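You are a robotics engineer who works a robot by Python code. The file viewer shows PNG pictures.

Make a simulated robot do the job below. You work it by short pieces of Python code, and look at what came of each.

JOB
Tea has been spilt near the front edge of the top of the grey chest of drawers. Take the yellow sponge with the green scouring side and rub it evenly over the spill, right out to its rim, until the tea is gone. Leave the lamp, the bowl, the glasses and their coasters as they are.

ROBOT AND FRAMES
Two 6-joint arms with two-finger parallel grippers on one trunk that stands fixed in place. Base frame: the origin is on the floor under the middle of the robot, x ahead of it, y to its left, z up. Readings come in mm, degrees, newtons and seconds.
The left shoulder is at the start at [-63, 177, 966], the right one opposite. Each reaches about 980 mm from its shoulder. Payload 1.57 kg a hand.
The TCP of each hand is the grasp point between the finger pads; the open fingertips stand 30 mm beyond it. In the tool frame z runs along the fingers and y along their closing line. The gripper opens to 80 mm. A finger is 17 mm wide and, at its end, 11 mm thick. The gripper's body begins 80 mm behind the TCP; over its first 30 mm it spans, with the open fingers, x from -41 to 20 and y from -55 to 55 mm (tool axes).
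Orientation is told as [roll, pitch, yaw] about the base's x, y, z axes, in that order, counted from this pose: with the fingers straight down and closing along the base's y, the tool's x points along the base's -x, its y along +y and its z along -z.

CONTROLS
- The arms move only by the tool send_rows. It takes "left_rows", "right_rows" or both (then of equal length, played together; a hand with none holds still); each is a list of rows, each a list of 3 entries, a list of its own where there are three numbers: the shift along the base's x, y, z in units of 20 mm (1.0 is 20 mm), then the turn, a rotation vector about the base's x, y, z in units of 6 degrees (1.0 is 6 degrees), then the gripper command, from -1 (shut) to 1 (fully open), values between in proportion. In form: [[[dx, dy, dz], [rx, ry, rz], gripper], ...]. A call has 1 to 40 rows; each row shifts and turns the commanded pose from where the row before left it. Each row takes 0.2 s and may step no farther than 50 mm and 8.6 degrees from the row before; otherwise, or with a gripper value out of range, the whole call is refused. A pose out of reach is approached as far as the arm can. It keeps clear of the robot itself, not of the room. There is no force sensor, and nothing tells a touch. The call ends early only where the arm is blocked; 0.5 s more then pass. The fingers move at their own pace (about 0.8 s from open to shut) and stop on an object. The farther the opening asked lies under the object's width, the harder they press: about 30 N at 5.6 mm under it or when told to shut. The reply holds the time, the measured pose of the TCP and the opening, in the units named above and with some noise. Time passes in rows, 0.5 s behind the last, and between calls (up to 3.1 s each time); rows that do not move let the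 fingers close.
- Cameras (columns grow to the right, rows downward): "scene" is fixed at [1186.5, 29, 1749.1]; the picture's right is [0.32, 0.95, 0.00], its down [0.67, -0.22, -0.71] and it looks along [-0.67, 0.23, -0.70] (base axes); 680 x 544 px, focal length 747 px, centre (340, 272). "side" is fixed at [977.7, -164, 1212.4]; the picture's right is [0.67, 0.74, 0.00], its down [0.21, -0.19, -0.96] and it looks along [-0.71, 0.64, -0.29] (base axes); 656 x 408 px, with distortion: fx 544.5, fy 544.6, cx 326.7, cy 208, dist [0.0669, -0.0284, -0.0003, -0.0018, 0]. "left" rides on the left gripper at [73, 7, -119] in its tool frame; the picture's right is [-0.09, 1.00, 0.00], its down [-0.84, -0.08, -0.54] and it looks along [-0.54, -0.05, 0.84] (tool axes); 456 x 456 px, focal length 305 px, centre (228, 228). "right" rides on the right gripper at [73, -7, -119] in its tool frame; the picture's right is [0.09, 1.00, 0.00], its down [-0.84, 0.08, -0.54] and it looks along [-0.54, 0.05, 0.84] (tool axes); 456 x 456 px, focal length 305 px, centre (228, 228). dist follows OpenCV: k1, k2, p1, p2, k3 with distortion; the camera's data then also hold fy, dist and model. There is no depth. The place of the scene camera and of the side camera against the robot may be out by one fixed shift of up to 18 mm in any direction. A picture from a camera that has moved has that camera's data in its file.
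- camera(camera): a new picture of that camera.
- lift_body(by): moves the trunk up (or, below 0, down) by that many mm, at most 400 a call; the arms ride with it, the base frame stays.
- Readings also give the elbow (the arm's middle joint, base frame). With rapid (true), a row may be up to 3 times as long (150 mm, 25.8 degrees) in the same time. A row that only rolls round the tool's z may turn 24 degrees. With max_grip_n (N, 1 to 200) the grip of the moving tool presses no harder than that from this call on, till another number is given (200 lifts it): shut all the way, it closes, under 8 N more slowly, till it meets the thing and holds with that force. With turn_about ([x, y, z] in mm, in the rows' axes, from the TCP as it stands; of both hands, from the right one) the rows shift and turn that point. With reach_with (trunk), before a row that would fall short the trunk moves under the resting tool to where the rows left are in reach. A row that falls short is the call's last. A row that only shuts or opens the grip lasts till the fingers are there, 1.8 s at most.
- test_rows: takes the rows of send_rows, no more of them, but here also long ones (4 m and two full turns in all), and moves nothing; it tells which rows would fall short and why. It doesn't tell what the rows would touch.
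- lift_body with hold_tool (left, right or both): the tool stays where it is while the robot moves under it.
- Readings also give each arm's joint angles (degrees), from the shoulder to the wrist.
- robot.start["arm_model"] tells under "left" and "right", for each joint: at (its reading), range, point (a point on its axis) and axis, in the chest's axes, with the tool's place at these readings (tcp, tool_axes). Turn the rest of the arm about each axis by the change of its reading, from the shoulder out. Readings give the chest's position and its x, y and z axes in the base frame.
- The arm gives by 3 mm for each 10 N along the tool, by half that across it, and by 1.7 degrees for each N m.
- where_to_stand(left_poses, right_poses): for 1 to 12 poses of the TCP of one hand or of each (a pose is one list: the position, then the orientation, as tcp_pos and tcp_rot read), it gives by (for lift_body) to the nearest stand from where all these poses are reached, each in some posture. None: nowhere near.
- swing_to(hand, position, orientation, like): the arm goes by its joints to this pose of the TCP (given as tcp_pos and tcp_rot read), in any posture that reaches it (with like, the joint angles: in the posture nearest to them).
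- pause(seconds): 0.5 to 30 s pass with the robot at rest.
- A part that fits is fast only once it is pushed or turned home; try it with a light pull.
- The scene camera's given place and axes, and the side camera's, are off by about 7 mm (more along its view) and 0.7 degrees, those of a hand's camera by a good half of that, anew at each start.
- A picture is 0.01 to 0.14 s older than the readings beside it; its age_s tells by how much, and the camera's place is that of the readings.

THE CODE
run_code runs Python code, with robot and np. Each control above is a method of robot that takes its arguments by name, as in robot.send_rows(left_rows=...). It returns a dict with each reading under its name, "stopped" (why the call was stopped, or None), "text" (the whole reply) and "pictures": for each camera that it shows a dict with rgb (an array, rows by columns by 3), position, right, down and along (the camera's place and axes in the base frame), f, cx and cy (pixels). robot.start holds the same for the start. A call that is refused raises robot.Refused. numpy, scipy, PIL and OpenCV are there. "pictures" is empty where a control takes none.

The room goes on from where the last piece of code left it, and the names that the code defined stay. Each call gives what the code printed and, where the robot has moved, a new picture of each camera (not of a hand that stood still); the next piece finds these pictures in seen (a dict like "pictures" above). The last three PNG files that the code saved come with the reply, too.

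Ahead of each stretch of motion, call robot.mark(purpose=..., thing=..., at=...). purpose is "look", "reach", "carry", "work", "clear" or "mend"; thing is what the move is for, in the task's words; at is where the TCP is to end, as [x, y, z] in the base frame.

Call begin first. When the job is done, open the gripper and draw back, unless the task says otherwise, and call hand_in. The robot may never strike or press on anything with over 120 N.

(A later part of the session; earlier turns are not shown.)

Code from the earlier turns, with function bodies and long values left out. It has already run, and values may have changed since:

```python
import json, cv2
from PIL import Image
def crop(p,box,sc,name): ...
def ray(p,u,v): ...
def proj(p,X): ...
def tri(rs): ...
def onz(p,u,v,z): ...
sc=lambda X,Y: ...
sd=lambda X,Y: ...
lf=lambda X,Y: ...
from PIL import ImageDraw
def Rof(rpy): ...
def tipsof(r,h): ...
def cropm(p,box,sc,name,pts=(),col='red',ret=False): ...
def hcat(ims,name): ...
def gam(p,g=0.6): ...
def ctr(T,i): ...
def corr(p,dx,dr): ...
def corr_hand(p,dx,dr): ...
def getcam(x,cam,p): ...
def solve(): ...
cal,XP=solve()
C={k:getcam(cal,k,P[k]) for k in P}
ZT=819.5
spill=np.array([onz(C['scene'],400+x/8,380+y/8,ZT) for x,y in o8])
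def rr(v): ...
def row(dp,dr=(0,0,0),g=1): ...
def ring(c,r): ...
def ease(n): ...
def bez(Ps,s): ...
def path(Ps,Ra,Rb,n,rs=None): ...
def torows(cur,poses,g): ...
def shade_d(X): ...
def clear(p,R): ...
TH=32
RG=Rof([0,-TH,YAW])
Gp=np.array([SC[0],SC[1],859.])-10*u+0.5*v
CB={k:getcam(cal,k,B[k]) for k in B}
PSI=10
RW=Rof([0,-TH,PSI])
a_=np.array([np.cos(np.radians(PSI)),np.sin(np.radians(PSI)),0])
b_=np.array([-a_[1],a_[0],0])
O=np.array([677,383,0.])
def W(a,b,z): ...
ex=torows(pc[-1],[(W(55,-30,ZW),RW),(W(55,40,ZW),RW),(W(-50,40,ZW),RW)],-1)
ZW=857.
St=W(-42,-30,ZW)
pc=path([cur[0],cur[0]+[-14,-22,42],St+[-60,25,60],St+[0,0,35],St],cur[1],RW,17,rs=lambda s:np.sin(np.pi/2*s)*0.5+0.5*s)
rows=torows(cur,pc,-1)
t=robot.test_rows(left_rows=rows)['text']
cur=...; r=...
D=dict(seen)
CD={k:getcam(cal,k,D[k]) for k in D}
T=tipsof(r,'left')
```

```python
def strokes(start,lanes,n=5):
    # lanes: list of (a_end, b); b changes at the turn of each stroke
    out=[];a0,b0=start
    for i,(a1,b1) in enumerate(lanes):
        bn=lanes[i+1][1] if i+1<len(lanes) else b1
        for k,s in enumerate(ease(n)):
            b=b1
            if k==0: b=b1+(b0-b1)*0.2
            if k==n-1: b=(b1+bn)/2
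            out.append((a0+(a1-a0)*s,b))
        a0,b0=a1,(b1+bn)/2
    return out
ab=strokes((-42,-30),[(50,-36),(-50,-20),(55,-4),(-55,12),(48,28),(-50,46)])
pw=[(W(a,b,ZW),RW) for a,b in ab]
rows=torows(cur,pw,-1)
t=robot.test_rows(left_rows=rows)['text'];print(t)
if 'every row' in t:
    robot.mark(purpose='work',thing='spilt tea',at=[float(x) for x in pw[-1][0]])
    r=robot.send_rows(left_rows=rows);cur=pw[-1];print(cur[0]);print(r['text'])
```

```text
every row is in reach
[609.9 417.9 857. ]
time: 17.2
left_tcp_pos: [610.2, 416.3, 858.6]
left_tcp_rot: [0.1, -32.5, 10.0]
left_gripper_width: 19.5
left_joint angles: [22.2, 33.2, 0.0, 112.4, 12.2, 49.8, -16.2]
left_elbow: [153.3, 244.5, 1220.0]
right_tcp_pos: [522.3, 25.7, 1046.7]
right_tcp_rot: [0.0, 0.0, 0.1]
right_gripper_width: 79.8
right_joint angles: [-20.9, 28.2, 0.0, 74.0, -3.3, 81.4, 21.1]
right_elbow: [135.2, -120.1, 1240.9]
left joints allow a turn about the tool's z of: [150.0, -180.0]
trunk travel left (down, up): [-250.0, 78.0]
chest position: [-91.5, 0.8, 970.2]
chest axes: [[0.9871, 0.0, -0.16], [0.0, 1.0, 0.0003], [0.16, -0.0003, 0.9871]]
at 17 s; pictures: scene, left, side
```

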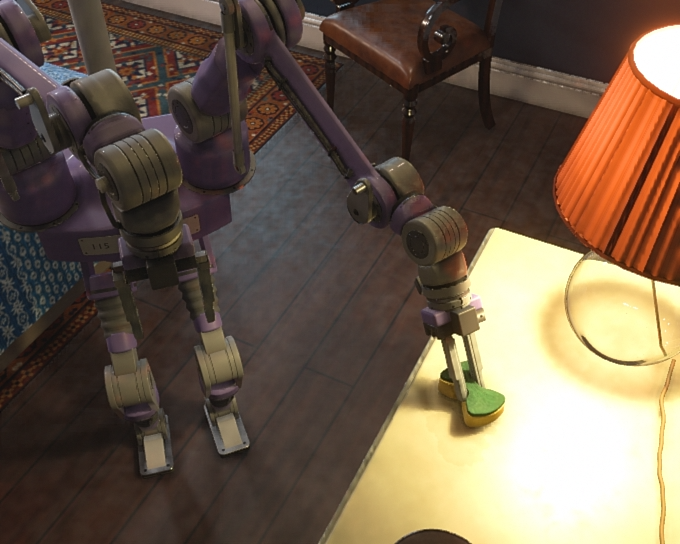

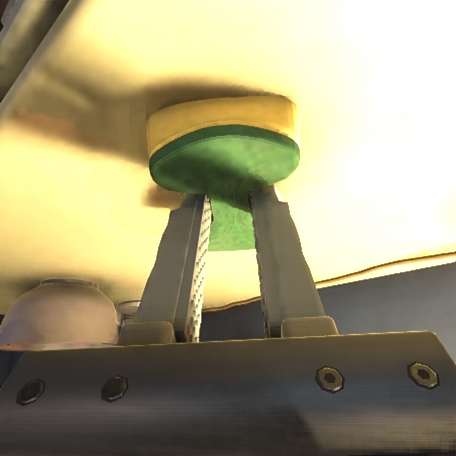

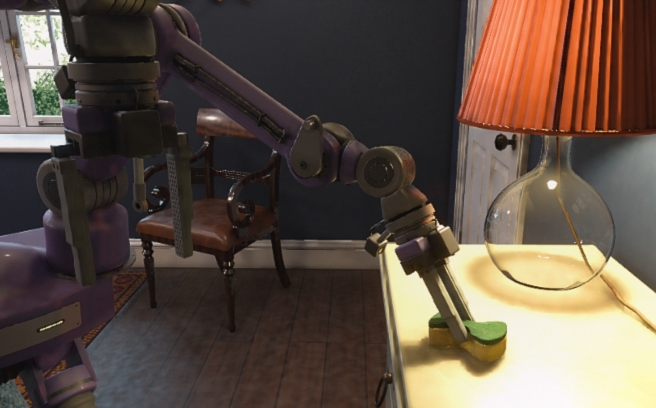

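```python
def avgcam(name,n=6):
    ps=[robot.camera(camera=name)['pictures'][name] for _ in range(n)]
    q=dict(ps[-1]); q['rgb']=np.mean([p['rgb'] for p in ps],0).round().astype(np.uint8); return getcam(cal,name,q)
def topview(p,ext=110,res=4):
    g=np.arange(-ext,ext,1/res)
    Bq,Aq=np.meshgrid(g,g)   # right = +b, down = +a
    X=O+Aq[...,None]*a_+Bq[...,None]*b_+[0,0,ZT]
    d=X-p['position'];x=d@p['right']/(d@p['along']);y=d@p['down']/(d@p['along'])
    if 'dist' in p:
        k1,k2,p1,p2,k3=p['dist']; r2=x*x+y*y; s=1+k1*r2+k2*r2*r2
        x,y=x*s+2*p1*x*y+p2*(r2+2*x*x), y*s+p1*(r2+2*y*y)+2*p2*x*y
    return cv2.remap(p['rgb'],(p['cx']+p['f']*x-.5).astype('f4'),(p['cy']+p['f']*y-.5).astype('f4'),cv2.INTER_CUBIC)
def enh(im,k=5,s=30):
    f=im.astype('f4'); return np.clip(128+k*(cv2.GaussianBlur(f,(0,0),1.5)-cv2.GaussianBlur(f,(0,0),s)),0,255).astype('u1')
def report(ps):
    for p,n in zip(ps,'abc'):
        t=topview(p,res=3); e=Image.fromarray(enh(t)); d=ImageDraw.Draw(e)
        for X in spill:
            x=((X-O)@b_+110)*3;y=((X-O)@a_+110)*3; d.ellipse([x-1.5,y-1.5,x+1.5,y+1.5],fill='red')
        hcat([Image.fromarray(t),e],n+'.png')
E={k:avgcam(k) for k in('scene','side','left')}
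report([E['scene'],E['side'],E['left']])
```

```text
at 17 s; pictures: a.png, b.png, c.png
```

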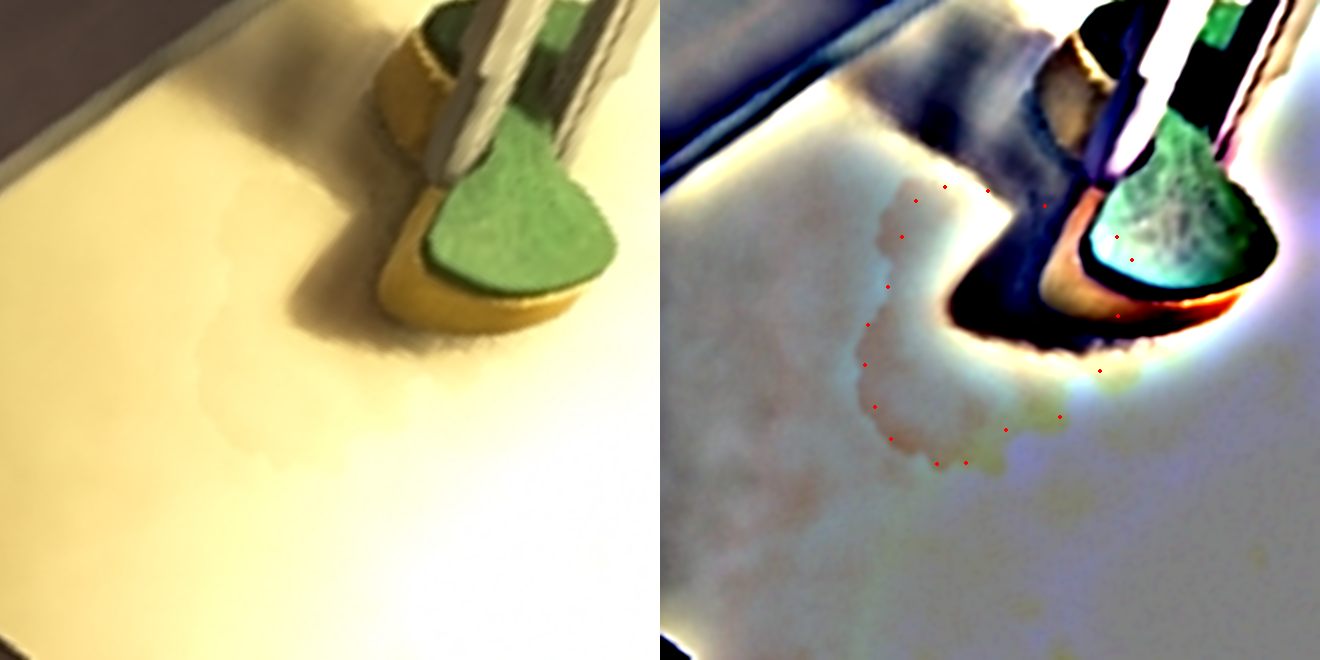

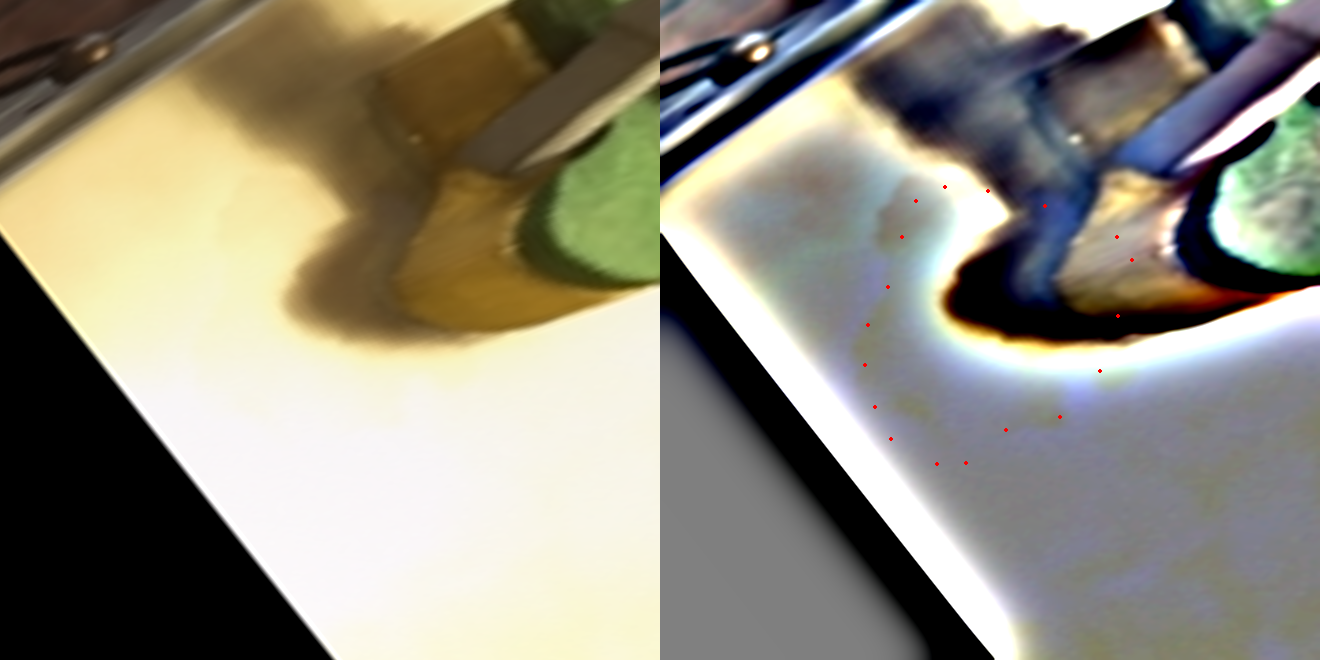

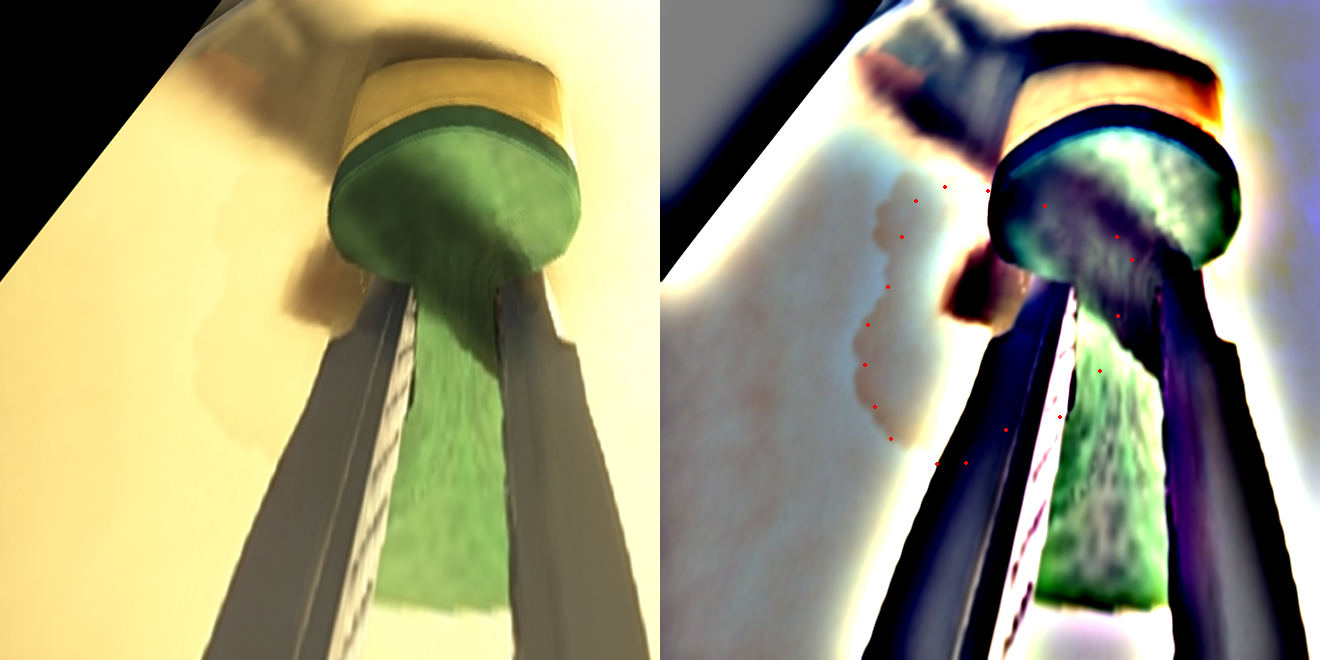

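```python
ZW=856.
ab=strokes((-50,46),[(50,48),(-55,35),(58,22),(-58,8),(60,-6),(-55,-20),(55,-34),(-48,-46)])
pw=[(W(a,b,ZW),RW) for a,b in ab]
rows=torows(cur,pw,-1)
t=robot.test_rows(left_rows=rows)['text'];print(t)
if 'every row' in t:
    robot.mark(purpose='work',thing='spilt tea',at=[float(x) for x in pw[-1][0]])
    r=robot.send_rows(left_rows=rows);cur=pw[-1];print(cur[0]);print(r['text'])
    E2={k:avgcam(k) for k in('scene','side','left')}
    report([E2['scene'],E2['side'],E2['left']])
```

```text
every row is in reach
[627.9 327.6 856. ]
time: 25.6
left_tcp_pos: [629.0, 326.6, 857.5]
left_tcp_rot: [0.0, -32.6, 10.0]
left_gripper_width: 19.5
left_joint angles: [13.2, 31.4, 0.0, 113.2, 4.4, 48.4, -4.4]
left_elbow: [156.7, 217.3, 1224.9]
right_tcp_pos: [522.2, 25.7, 1046.7]
right_tcp_rot: [0.0, 0.0, 0.1]
right_gripper_width: 79.8
right_joint angles: [-20.9, 28.2, 0.0, 74.0, -3.3, 81.4, 21.1]
right_elbow: [135.2, -120.1, 1240.9]
left joints allow a turn about the tool's z of: [160.0, -170.0]
trunk travel left (down, up): [-250.0, 78.0]
chest position: [-91.5, 0.8, 970.2]
chest axes: [[0.9871, 0.0, -0.1599], [0.0, 1.0, 0.0002], [0.1599, -0.0002, 0.9871]]
at 26 s; pictures: scene, left, side, a.png, b.png, c.png
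```

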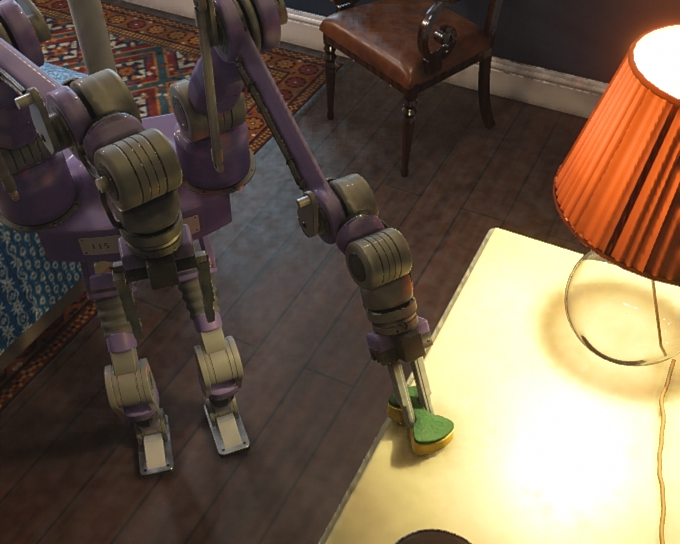

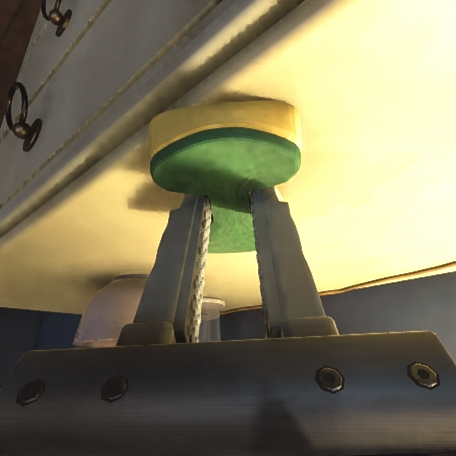

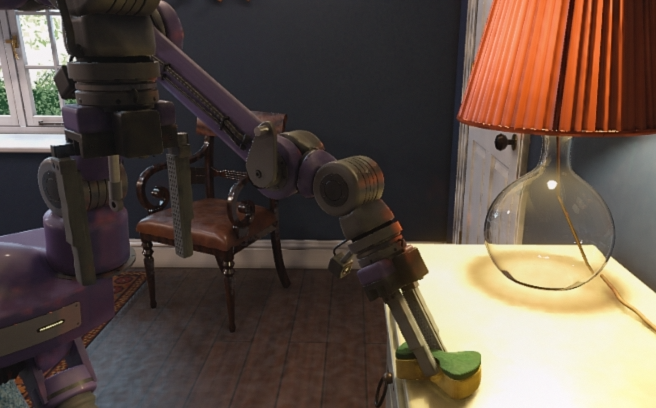

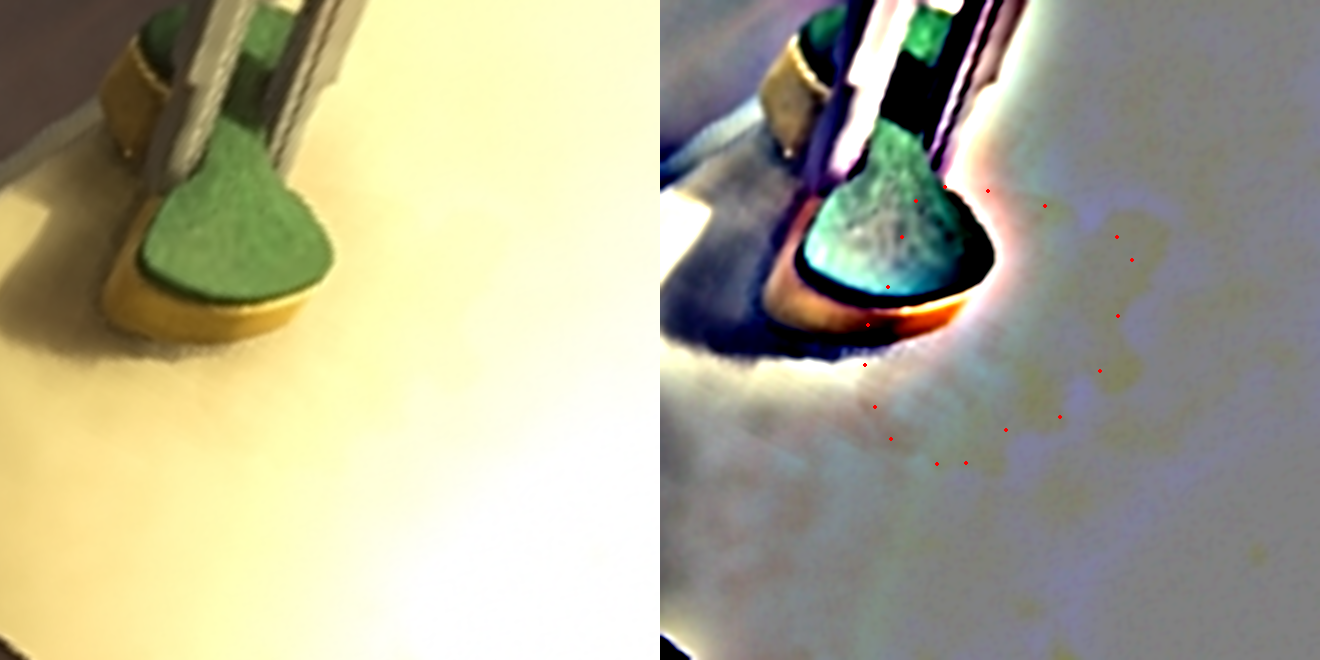

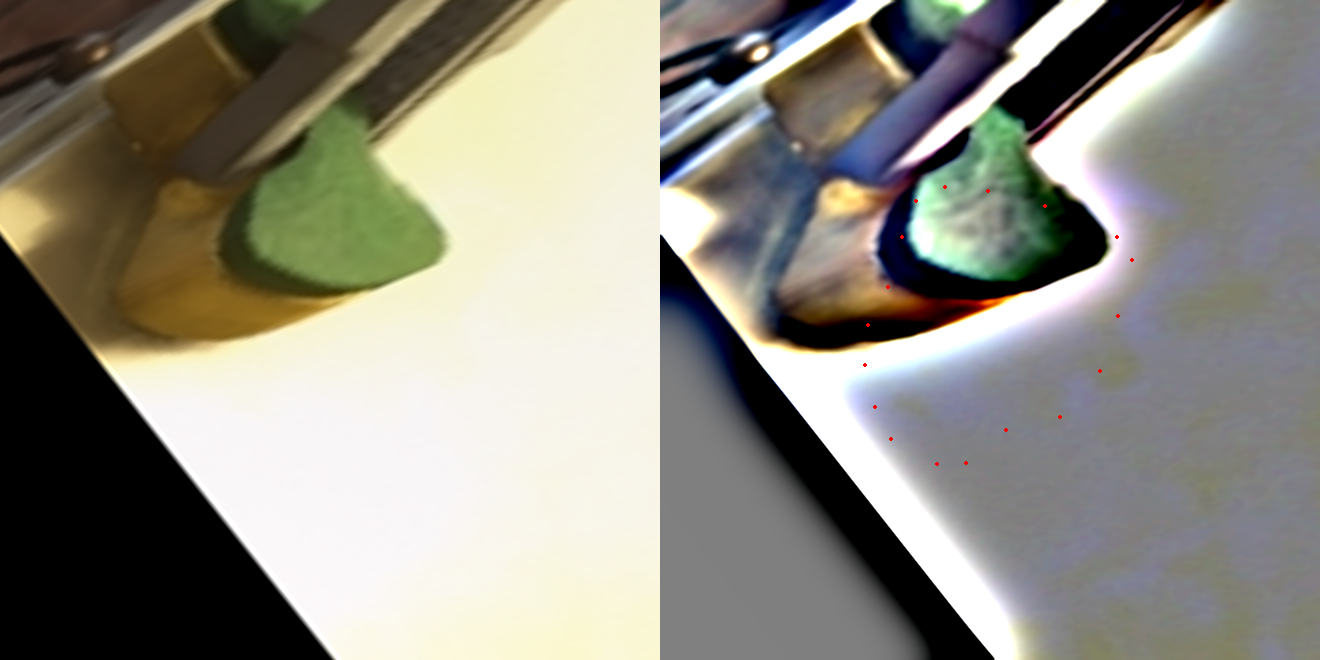

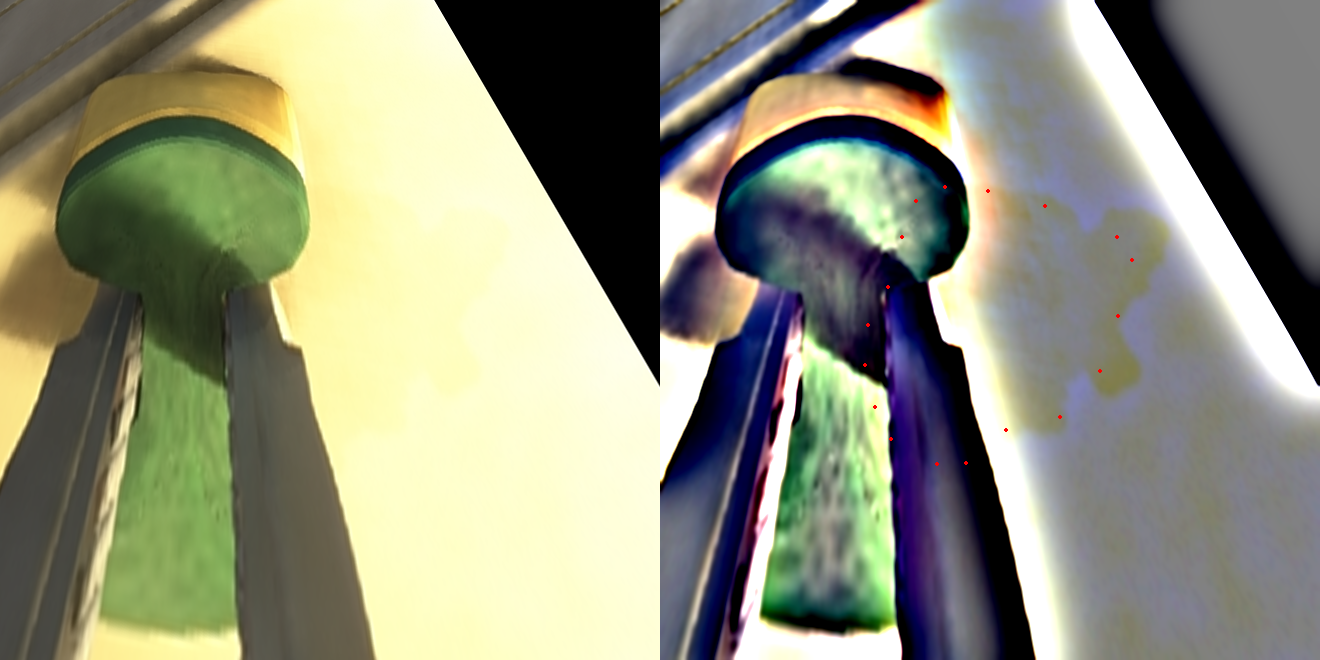

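```python
def chroma(p):
    t=topview(p,res=3).astype('f4'); return cv2.GaussianBlur(t[...,2],(0,0),1.5)
def disp(c,k):
    return Image.fromarray(np.clip(128+k*(c-cv2.GaussianBlur(c,(0,0),20)),0,255).astype('u1')[120:540,150:570])
cs=[chroma(x) for x in (C['scene'],E['scene'],E2['scene'])]
hcat([disp(cs[0],2),disp(cs[1],16),disp(cs[2],16)],'a.png')
for c in cs:
    print(c[420:500:5,300:330].mean(1))
    print(c[395:410,350:440:5].mean(0))
cl=chroma(E2['left']); print(cl[225:245,440:540:5].mean(0))
hcat([cropm(gam(E2['side'],.8),(385,310,500,408),8,'',tipsof(r,'left'),ret=True)],'b.png')
```

```text
[110.8 116.8 129.3 140.3 165.9 180.2 172.  169.2 175.1 182.6 193.3 198.
 201.2 201.4 201.6 201.9]
[115.3 115.4 115.5 116.7 116.6 116.8 119.7 124.4 139.1 164.4 199.5 219.3
 213.  199.8 203.1 211.7 216.1 217.9]
[173.3 174.7 176.5 177.7 178.2 178.8 179.5 180.7 182.2 186.1 191.4 195.9
 199.3 200.7 201.6 202.1]
[179.4 178.1 176.2 174.6 172.7 172.6 173.6 175.1 177.  180.  184.4 190.2
 196.5 201.1 203.  203.5 203.2 202.6]
[183.  184.2 185.5 186.7 187.6 187.7 188.6 189.2 190.6 192.1 195.  197.4
 199.3 199.9 200.3 200.7]
[189.6 189.7 189.7 189.9 189.6 190.7 192.9 195.  197.2 199.9 203.4 208.2
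 212.5 215.6 216.8 217.2 217.2 217.1]
[201.1 201.2 202.1 203.5 204.4 205.4 206.4 207.  206.6 206.1 205.5 205.2
 204.9 206.9 214.1 218.3 218.8 219.1 219.7 219.9]
at 26 s; pictures: a.png, b.png
```

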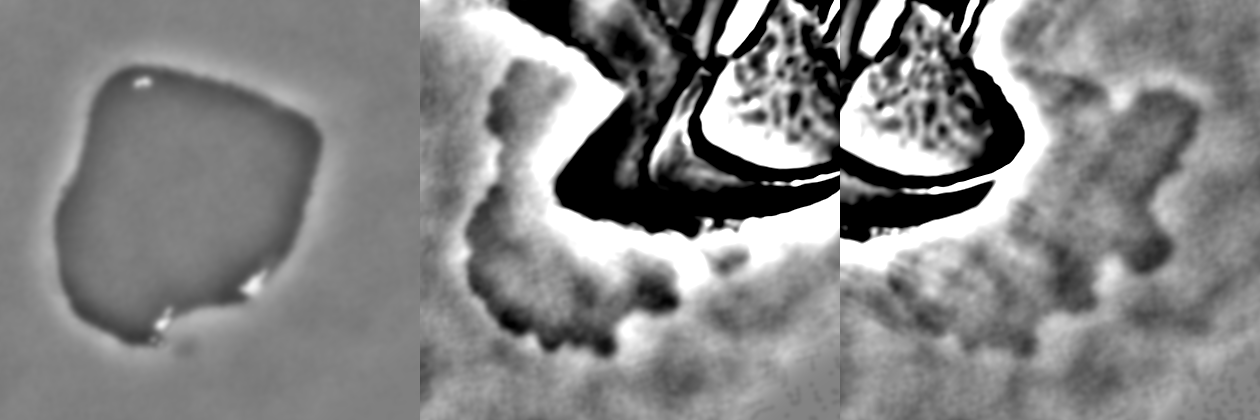

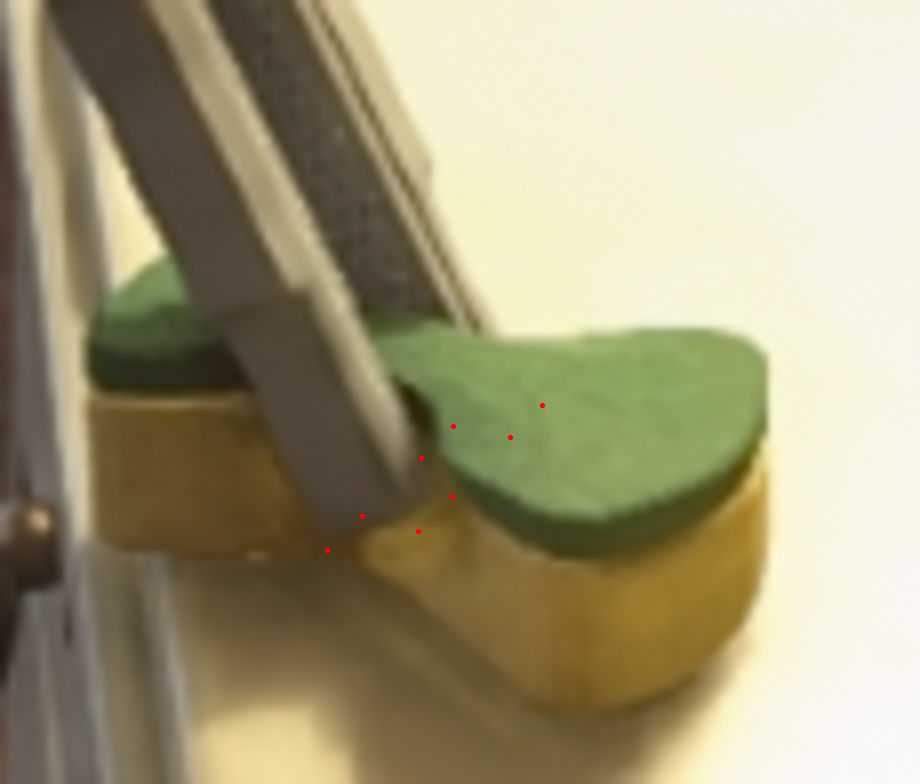

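```python
ab=strokes((-48,-46),[(55,-44),(-55,-29),(60,-14),(-58,1),(58,16),(-58,31),(50,46),(-55,62)])
pw=[(W(a,b,ZW),RW) for a,b in ab]
rows=torows(cur,pw,-1)
t=robot.test_rows(left_rows=rows)['text'];print(t, min(clear(p,R) for p,R in pw))
if 'every row' in t:
    robot.mark(purpose='work',thing='spilt tea',at=[float(x) for x in pw[-1][0]])
    r=robot.send_rows(left_rows=rows);cur=pw[-1];print(cur[0]);print(r['text'])
    E3={k:avgcam(k) for k in('scene','side','left')}
    report([E3['scene'],E3['left']])
    cs.append(chroma(E3['scene']))
    hcat([disp(c,16) for c in cs[1:]],'c.png')
    for c in cs[1:]:
        print(c[420:500:5,300:330].mean(1))
        print(c[340:390,170:240:4].mean(0))
    for e in (E,E3): print(chroma(e['left'])[340:390,170:240:4].mean(0))
```

```text
every row is in reach 76.00894018712667
[602.2 432.8 856. ]
time: 34.0
left_tcp_pos: [604.6, 433.4, 858.2]
left_tcp_rot: [0.1, -32.6, 10.0]
left_gripper_width: 19.5
left_joint angles: [23.9, 33.3, 0.0, 112.8, 13.5, 50.1, -18.2]
left_elbow: [153.4, 252.1, 1222.4]
right_tcp_pos: [522.2, 25.6, 1046.7]
right_tcp_rot: [0.0, 0.0, 0.1]
right_gripper_width: 79.8
right_joint angles: [-20.9, 28.2, 0.0, 74.0, -3.3, 81.4, 21.1]
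right_elbow: [135.2, -120.1, 1240.9]
left joints allow a turn about the tool's z of: [150.0, -190.0]
trunk travel left (down, up): [-250.0, 78.0]
chest position: [-91.5, 0.7, 970.2]
chest axes: [[0.9871, 0.0001, -0.1599], [0.0, 1.0, 0.0003], [0.1599, -0.0003, 0.9871]]
[173.3 174.7 176.5 177.7 178.2 178.8 179.5 180.7 182.2 186.1 191.4 195.9
 199.3 200.7 201.6 202.1]
[155.3 156.7 158.4 160.  161.3 161.9 160.6 157.2 154.8 154.1 154.2 154.5
 154.9 155.6 156.2 157.1 157.9 158.9]
[183.  184.2 185.5 186.7 187.6 187.7 188.6 189.2 190.6 192.1 195.  197.4
 199.3 199.9 200.3 200.7]
[ 98.2  99.  101.6 106.2 107.7 108.3 110.  109.  109.1 109.3 108.5 111.2
 113.  114.8 117.4 121.8 126.3 129.5]
[187.7 188.4 189.1 189.7 190.2 190.7 191.2 192.4 193.8 195.5 197.6 199.6
 201.1 201.9 202.2 202.7]
[155.9 157.4 158.9 160.4 162.1 163.3 163.8 164.2 164.6 165.3 165.7 166.
 166.6 167.3 168.1 169.  169.8 170.9]
[160.4 161.9 162.8 163.5 164.6 163.8 158.8 153.6 152.3 152.5 153.2 153.8
 154.2 155.1 155.7 156.4 157.2 157.9]
[161.  162.1 163.5 164.2 165.3 166.4 166.8 167.  167.6 168.4 169.3 169.8
 170.5 171.5 172.2 173.3 174.2 175. ]
at 34 s; pictures: scene, left, side, a.png, b.png, c.png
```

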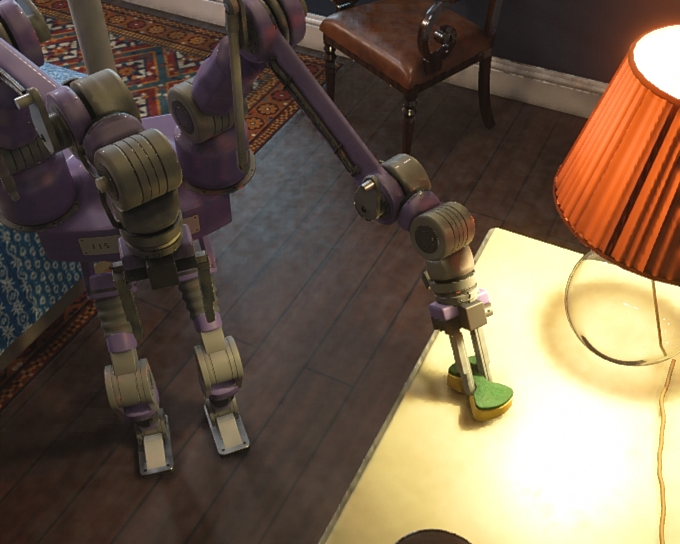

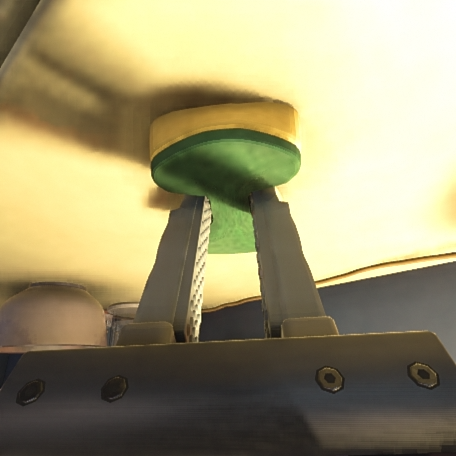

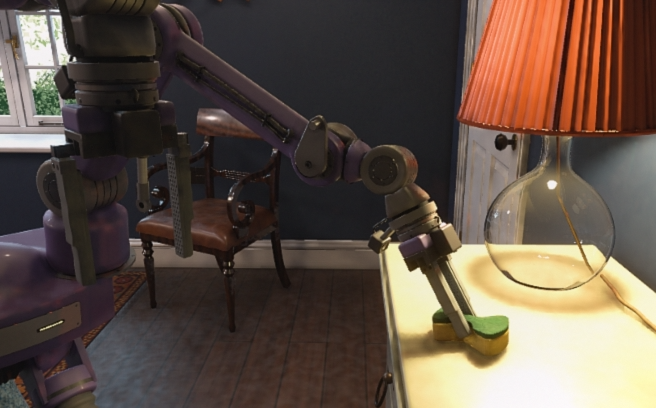

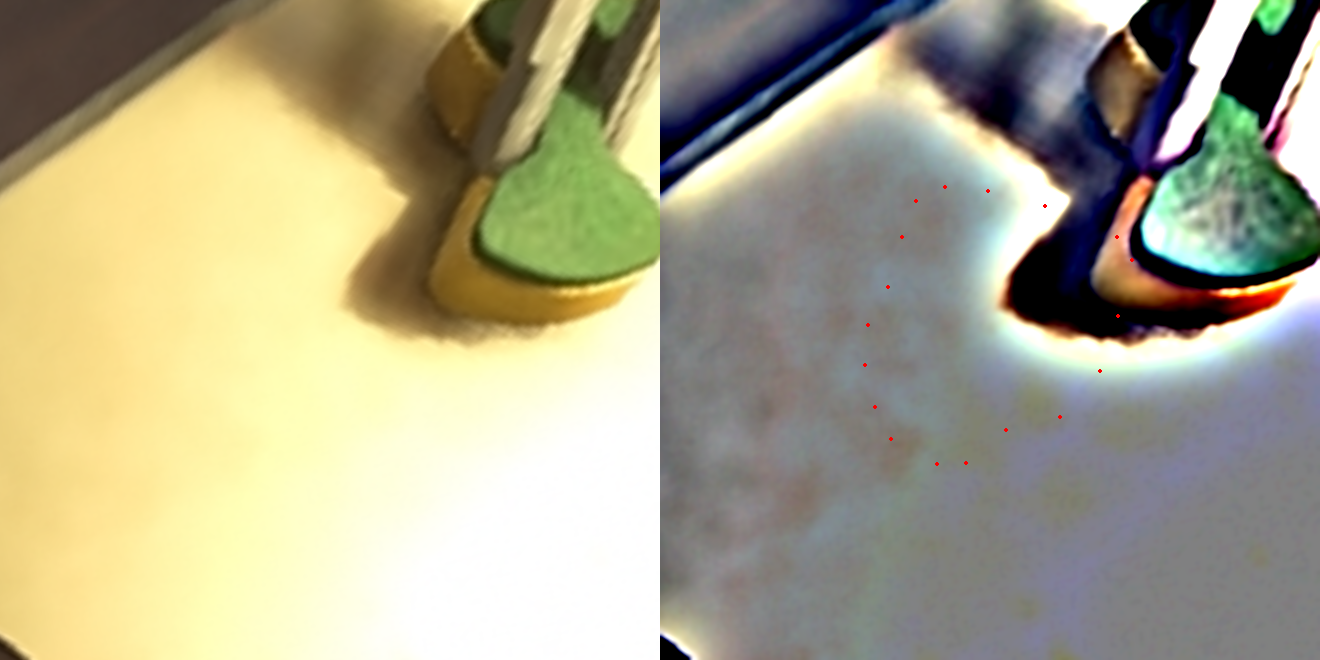

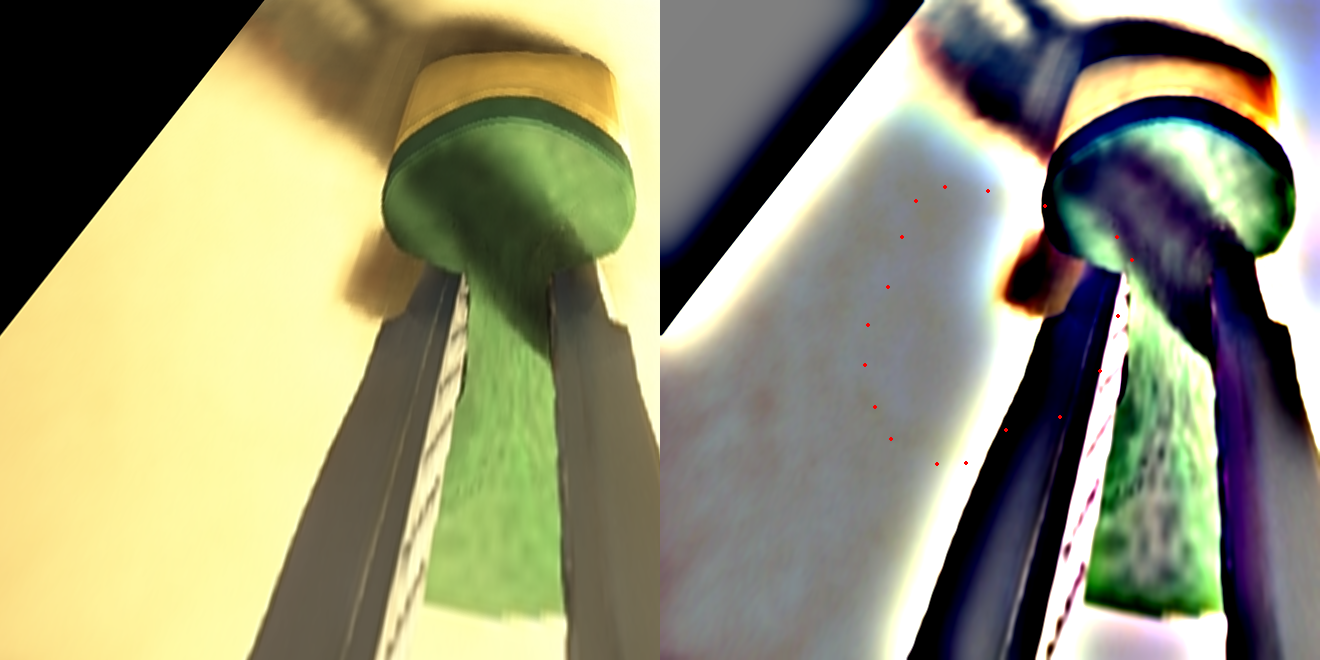

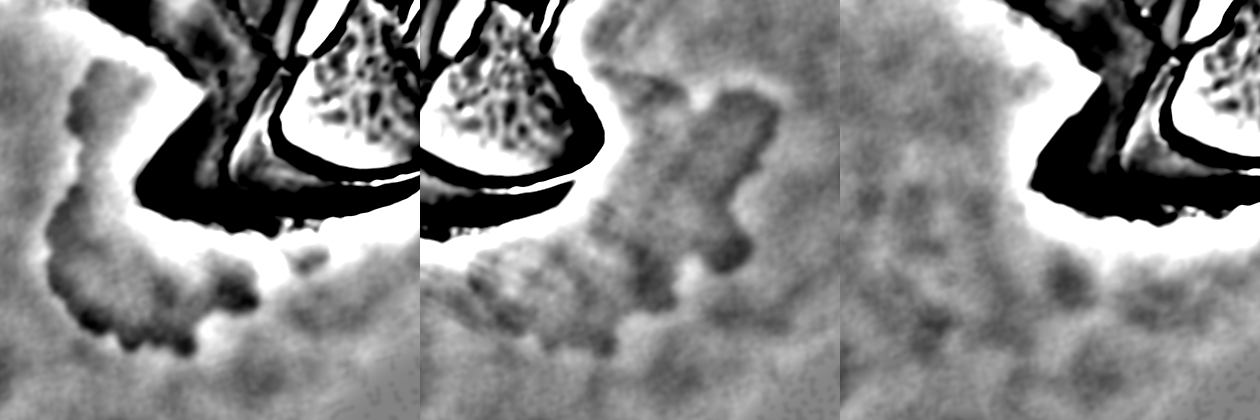

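```python
ab=strokes((-55,62),[(48,60),(-58,47),(55,34),(-58,18),(60,-2),(-55,-24)])
pw=[(W(a,b,ZW),RW) for a,b in ab]
rows=torows(cur,pw,-1)
t=robot.test_rows(left_rows=rows)['text'];print(t, min(clear(p,R) for p,R in pw))
if 'every row' in t:
    robot.mark(purpose='work',thing='spilt tea',at=[float(x) for x in pw[-1][0]])
    r=robot.send_rows(left_rows=rows);cur=pw[-1];print(cur[0]);print(r['text'])
    E4={k:avgcam(k) for k in('scene','side','left')}
    report([E4['scene'],E4['left']])
    cs.append(chroma(E4['scene']))
    hcat([disp(c,16) for c in cs[2:]],'c.png')
    for e in (E2,E4): print(chroma(e['left'])[225:245,440:540:5].mean(0))
```

```text
every row is in reach 76.671980329161
[617.2 348.1 856. ]
time: 40.4
left_tcp_pos: [619.3, 348.3, 857.5]
left_tcp_rot: [0.0, -32.7, 10.0]
left_gripper_width: 19.5
left_joint angles: [15.3, 30.8, 0.0, 114.0, 6.3, 48.6, -7.2]
left_elbow: [153.1, 223.9, 1229.2]
right_tcp_pos: [522.2, 25.7, 1046.7]
right_tcp_rot: [0.0, 0.0, 0.1]
right_gripper_width: 79.8
right_joint angles: [-20.9, 28.2, 0.0, 74.0, -3.3, 81.4, 21.1]
right_elbow: [135.2, -120.1, 1240.9]
left joints allow a turn about the tool's z of: [160.0, -180.0]
trunk travel left (down, up): [-250.0, 78.0]
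chest position: [-91.5, 0.8, 970.2]
chest axes: [[0.9871, 0.0, -0.1599], [0.0, 1.0, 0.0002], [0.1599, -0.0002, 0.9871]]
[201.1 201.2 202.1 203.5 204.4 205.4 206.4 207.  206.6 206.1 205.5 205.2
 204.9 206.9 214.1 218.3 218.8 219.1 219.7 219.9]
[198.4 201.5 206.  210.2 214.1 217.1 218.8 219.1 219.1 218.1 217.8 218.1
 217.8 218.1 218.6 218.3 218.7 219.4 219.9 220.4]
at 40 s; pictures: scene, left, side, a.png, b.png, c.png
```

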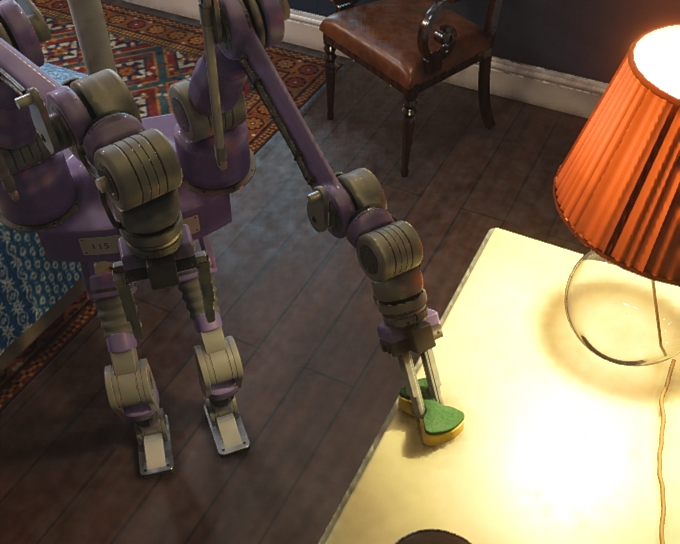

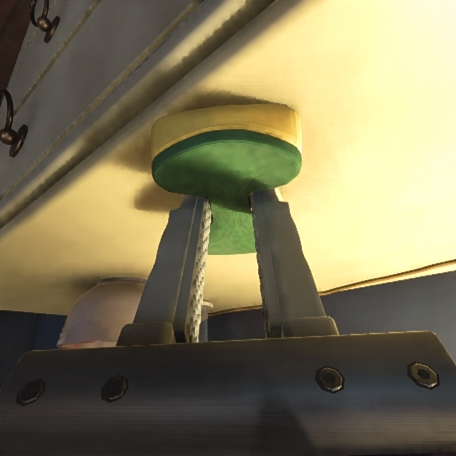

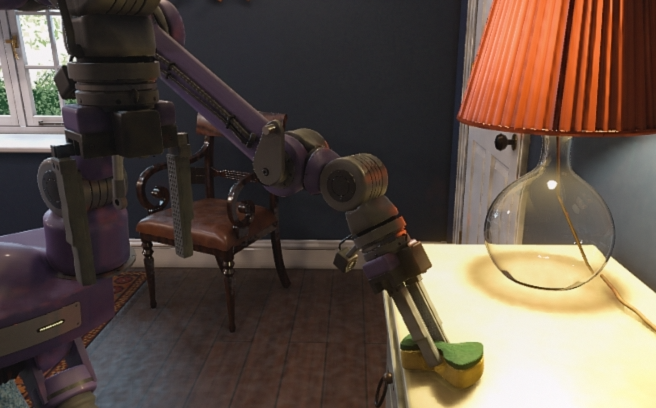

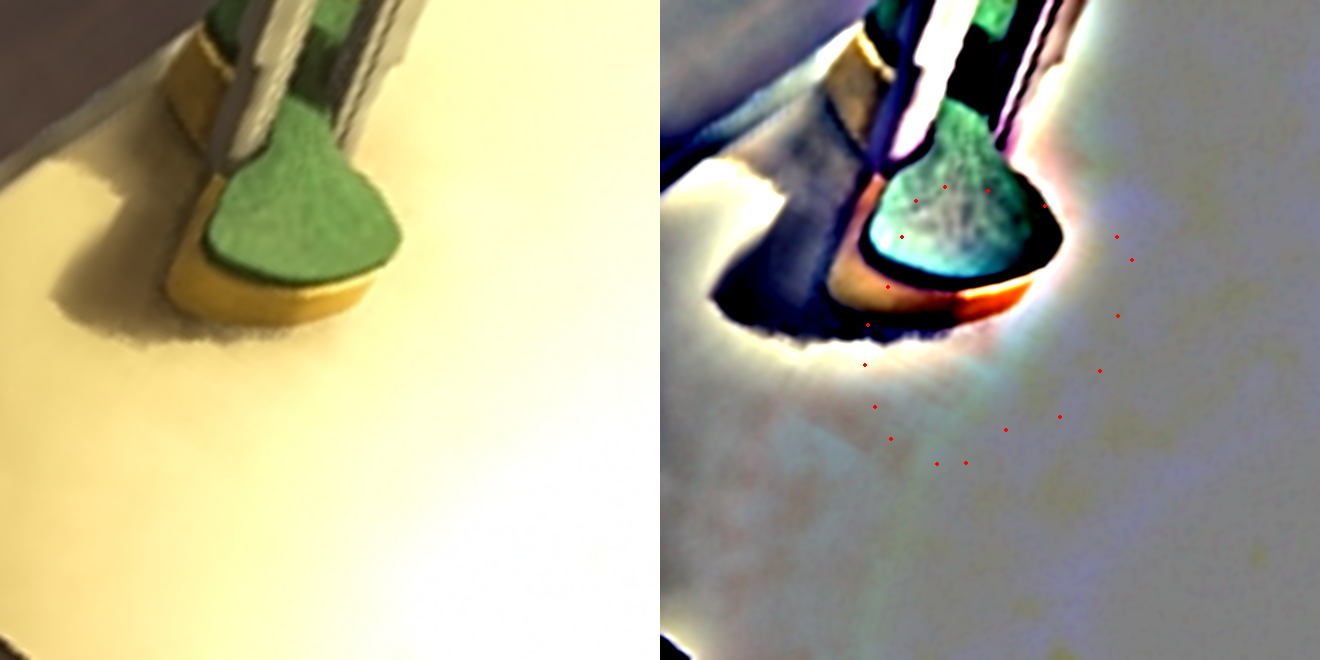

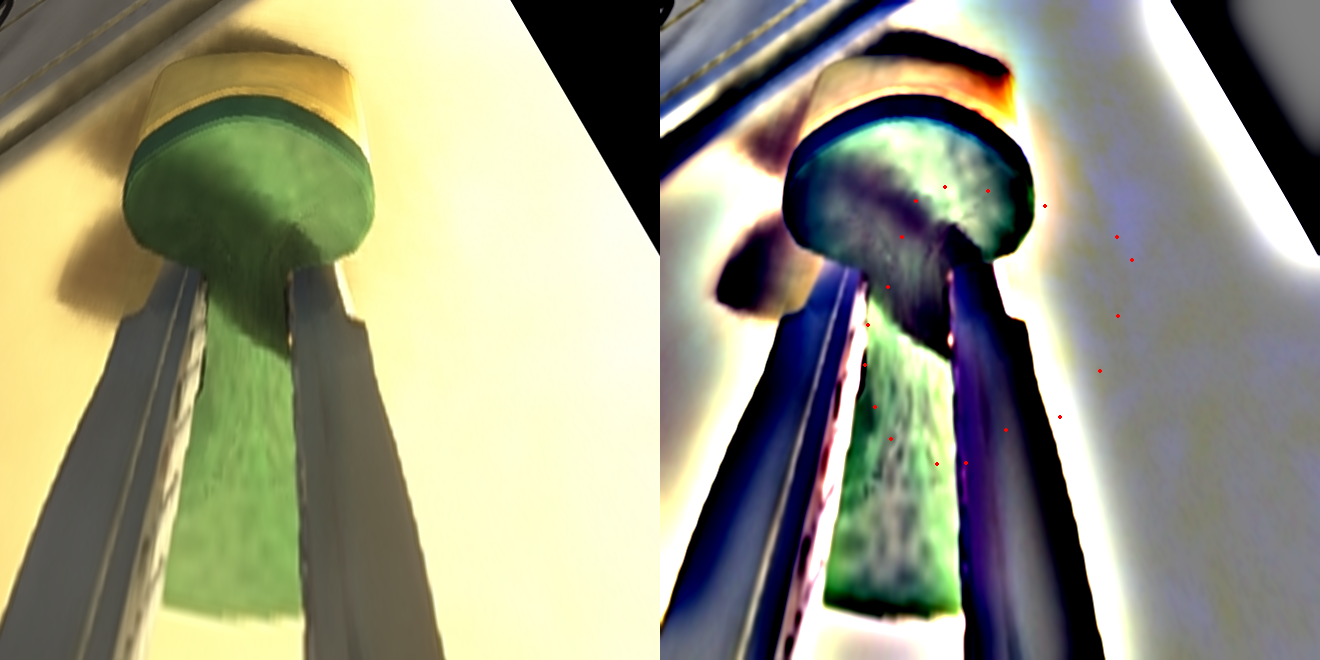

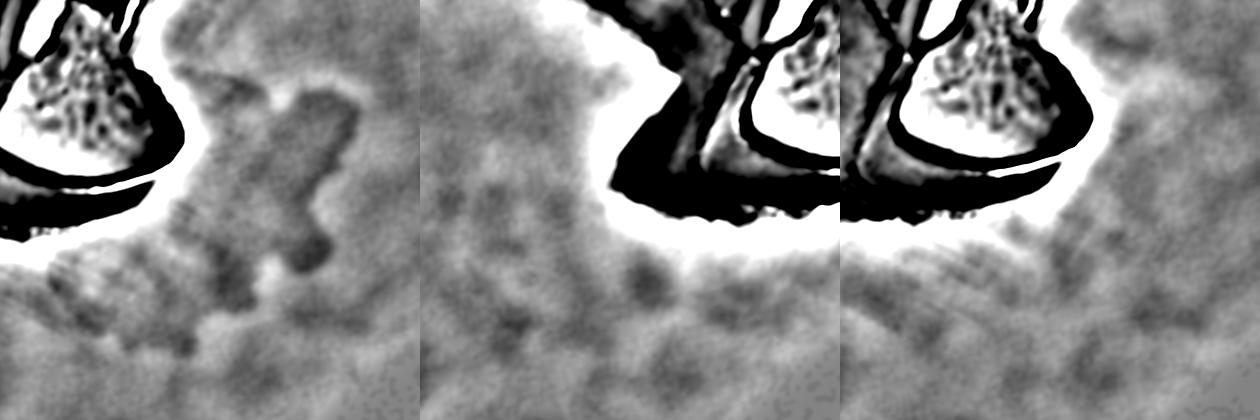

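```python
Gb=Gp+[0,0,-0.5]
pc=path([cur[0],cur[0]+[0,0,35],cur[0]+[-60,25,60],Gb+[-14,-22,42],Gb],cur[1],RG,17,rs=lambda s:1-(np.sin(np.pi/2*(1-s))*0.5+0.5*(1-s)))
print([round(clear(p,R)) for p,R in pc],[round(p[2]) for p,R in pc])
rows=torows(cur,pc,-1)
t=robot.test_rows(left_rows=rows)['text'];print(t)
if 'every row' in t and min(clear(p,R) for p,R in pc)>20:
    robot.mark(purpose='carry',thing='sponge',at=[float(x) for x in Gb])
    r=robot.send_rows(left_rows=rows);cur=pc[-1];print(Gb);print(r['text'])
    E5={k:avgcam(k,8) for k in('scene','side','left')}
    report([E5['scene'],E5['side']])
    cs.append(chroma(E5['scene']))
    hcat([disp(cs[0],16),disp(cs[-1],16),cropm(E5['side'],(380,230,455,305),6,'',ret=True)],'c.png')
```

```text
[179, 176, 172, 166, 156, 142, 125, 106, 86, 69, 55, 45, 38, 32, 28, 26, 25] [857, 861, 866, 873, 881, 888, 894, 898, 899, 897, 892, 885, 878, 870, 864, 860, 858]
every row is in reach
[445.5 535.2 858.5]
time: 44.3
left_tcp_pos: [446.3, 534.5, 861.1]
left_tcp_rot: [-0.2, -32.4, -55.2]
left_gripper_width: 19.2
left_joint angles: [47.1, 40.9, 0.0, 110.3, 38.3, 91.6, -104.0]
left_elbow: [128.9, 342.2, 1196.7]
right_tcp_pos: [522.0, 25.3, 1046.8]
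right_tcp_rot: [0.0, 0.0, 0.1]
right_gripper_width: 79.8
right_joint angles: [-20.9, 28.2, 0.0, 74.0, -3.3, 81.4, 21.1]
right_elbow: [135.2, -120.1, 1240.9]
left joints allow a turn about the tool's z of: [60.0, -270.0]
trunk travel left (down, up): [-250.0, 78.0]
chest position: [-91.7, 0.4, 970.2]
chest axes: [[0.9872, 0.0001, -0.1597], [0.0, 1.0, 0.0007], [0.1597, -0.0007, 0.9872]]
at 44 s; pictures: scene, left, side, a.png, b.png, c.png
```

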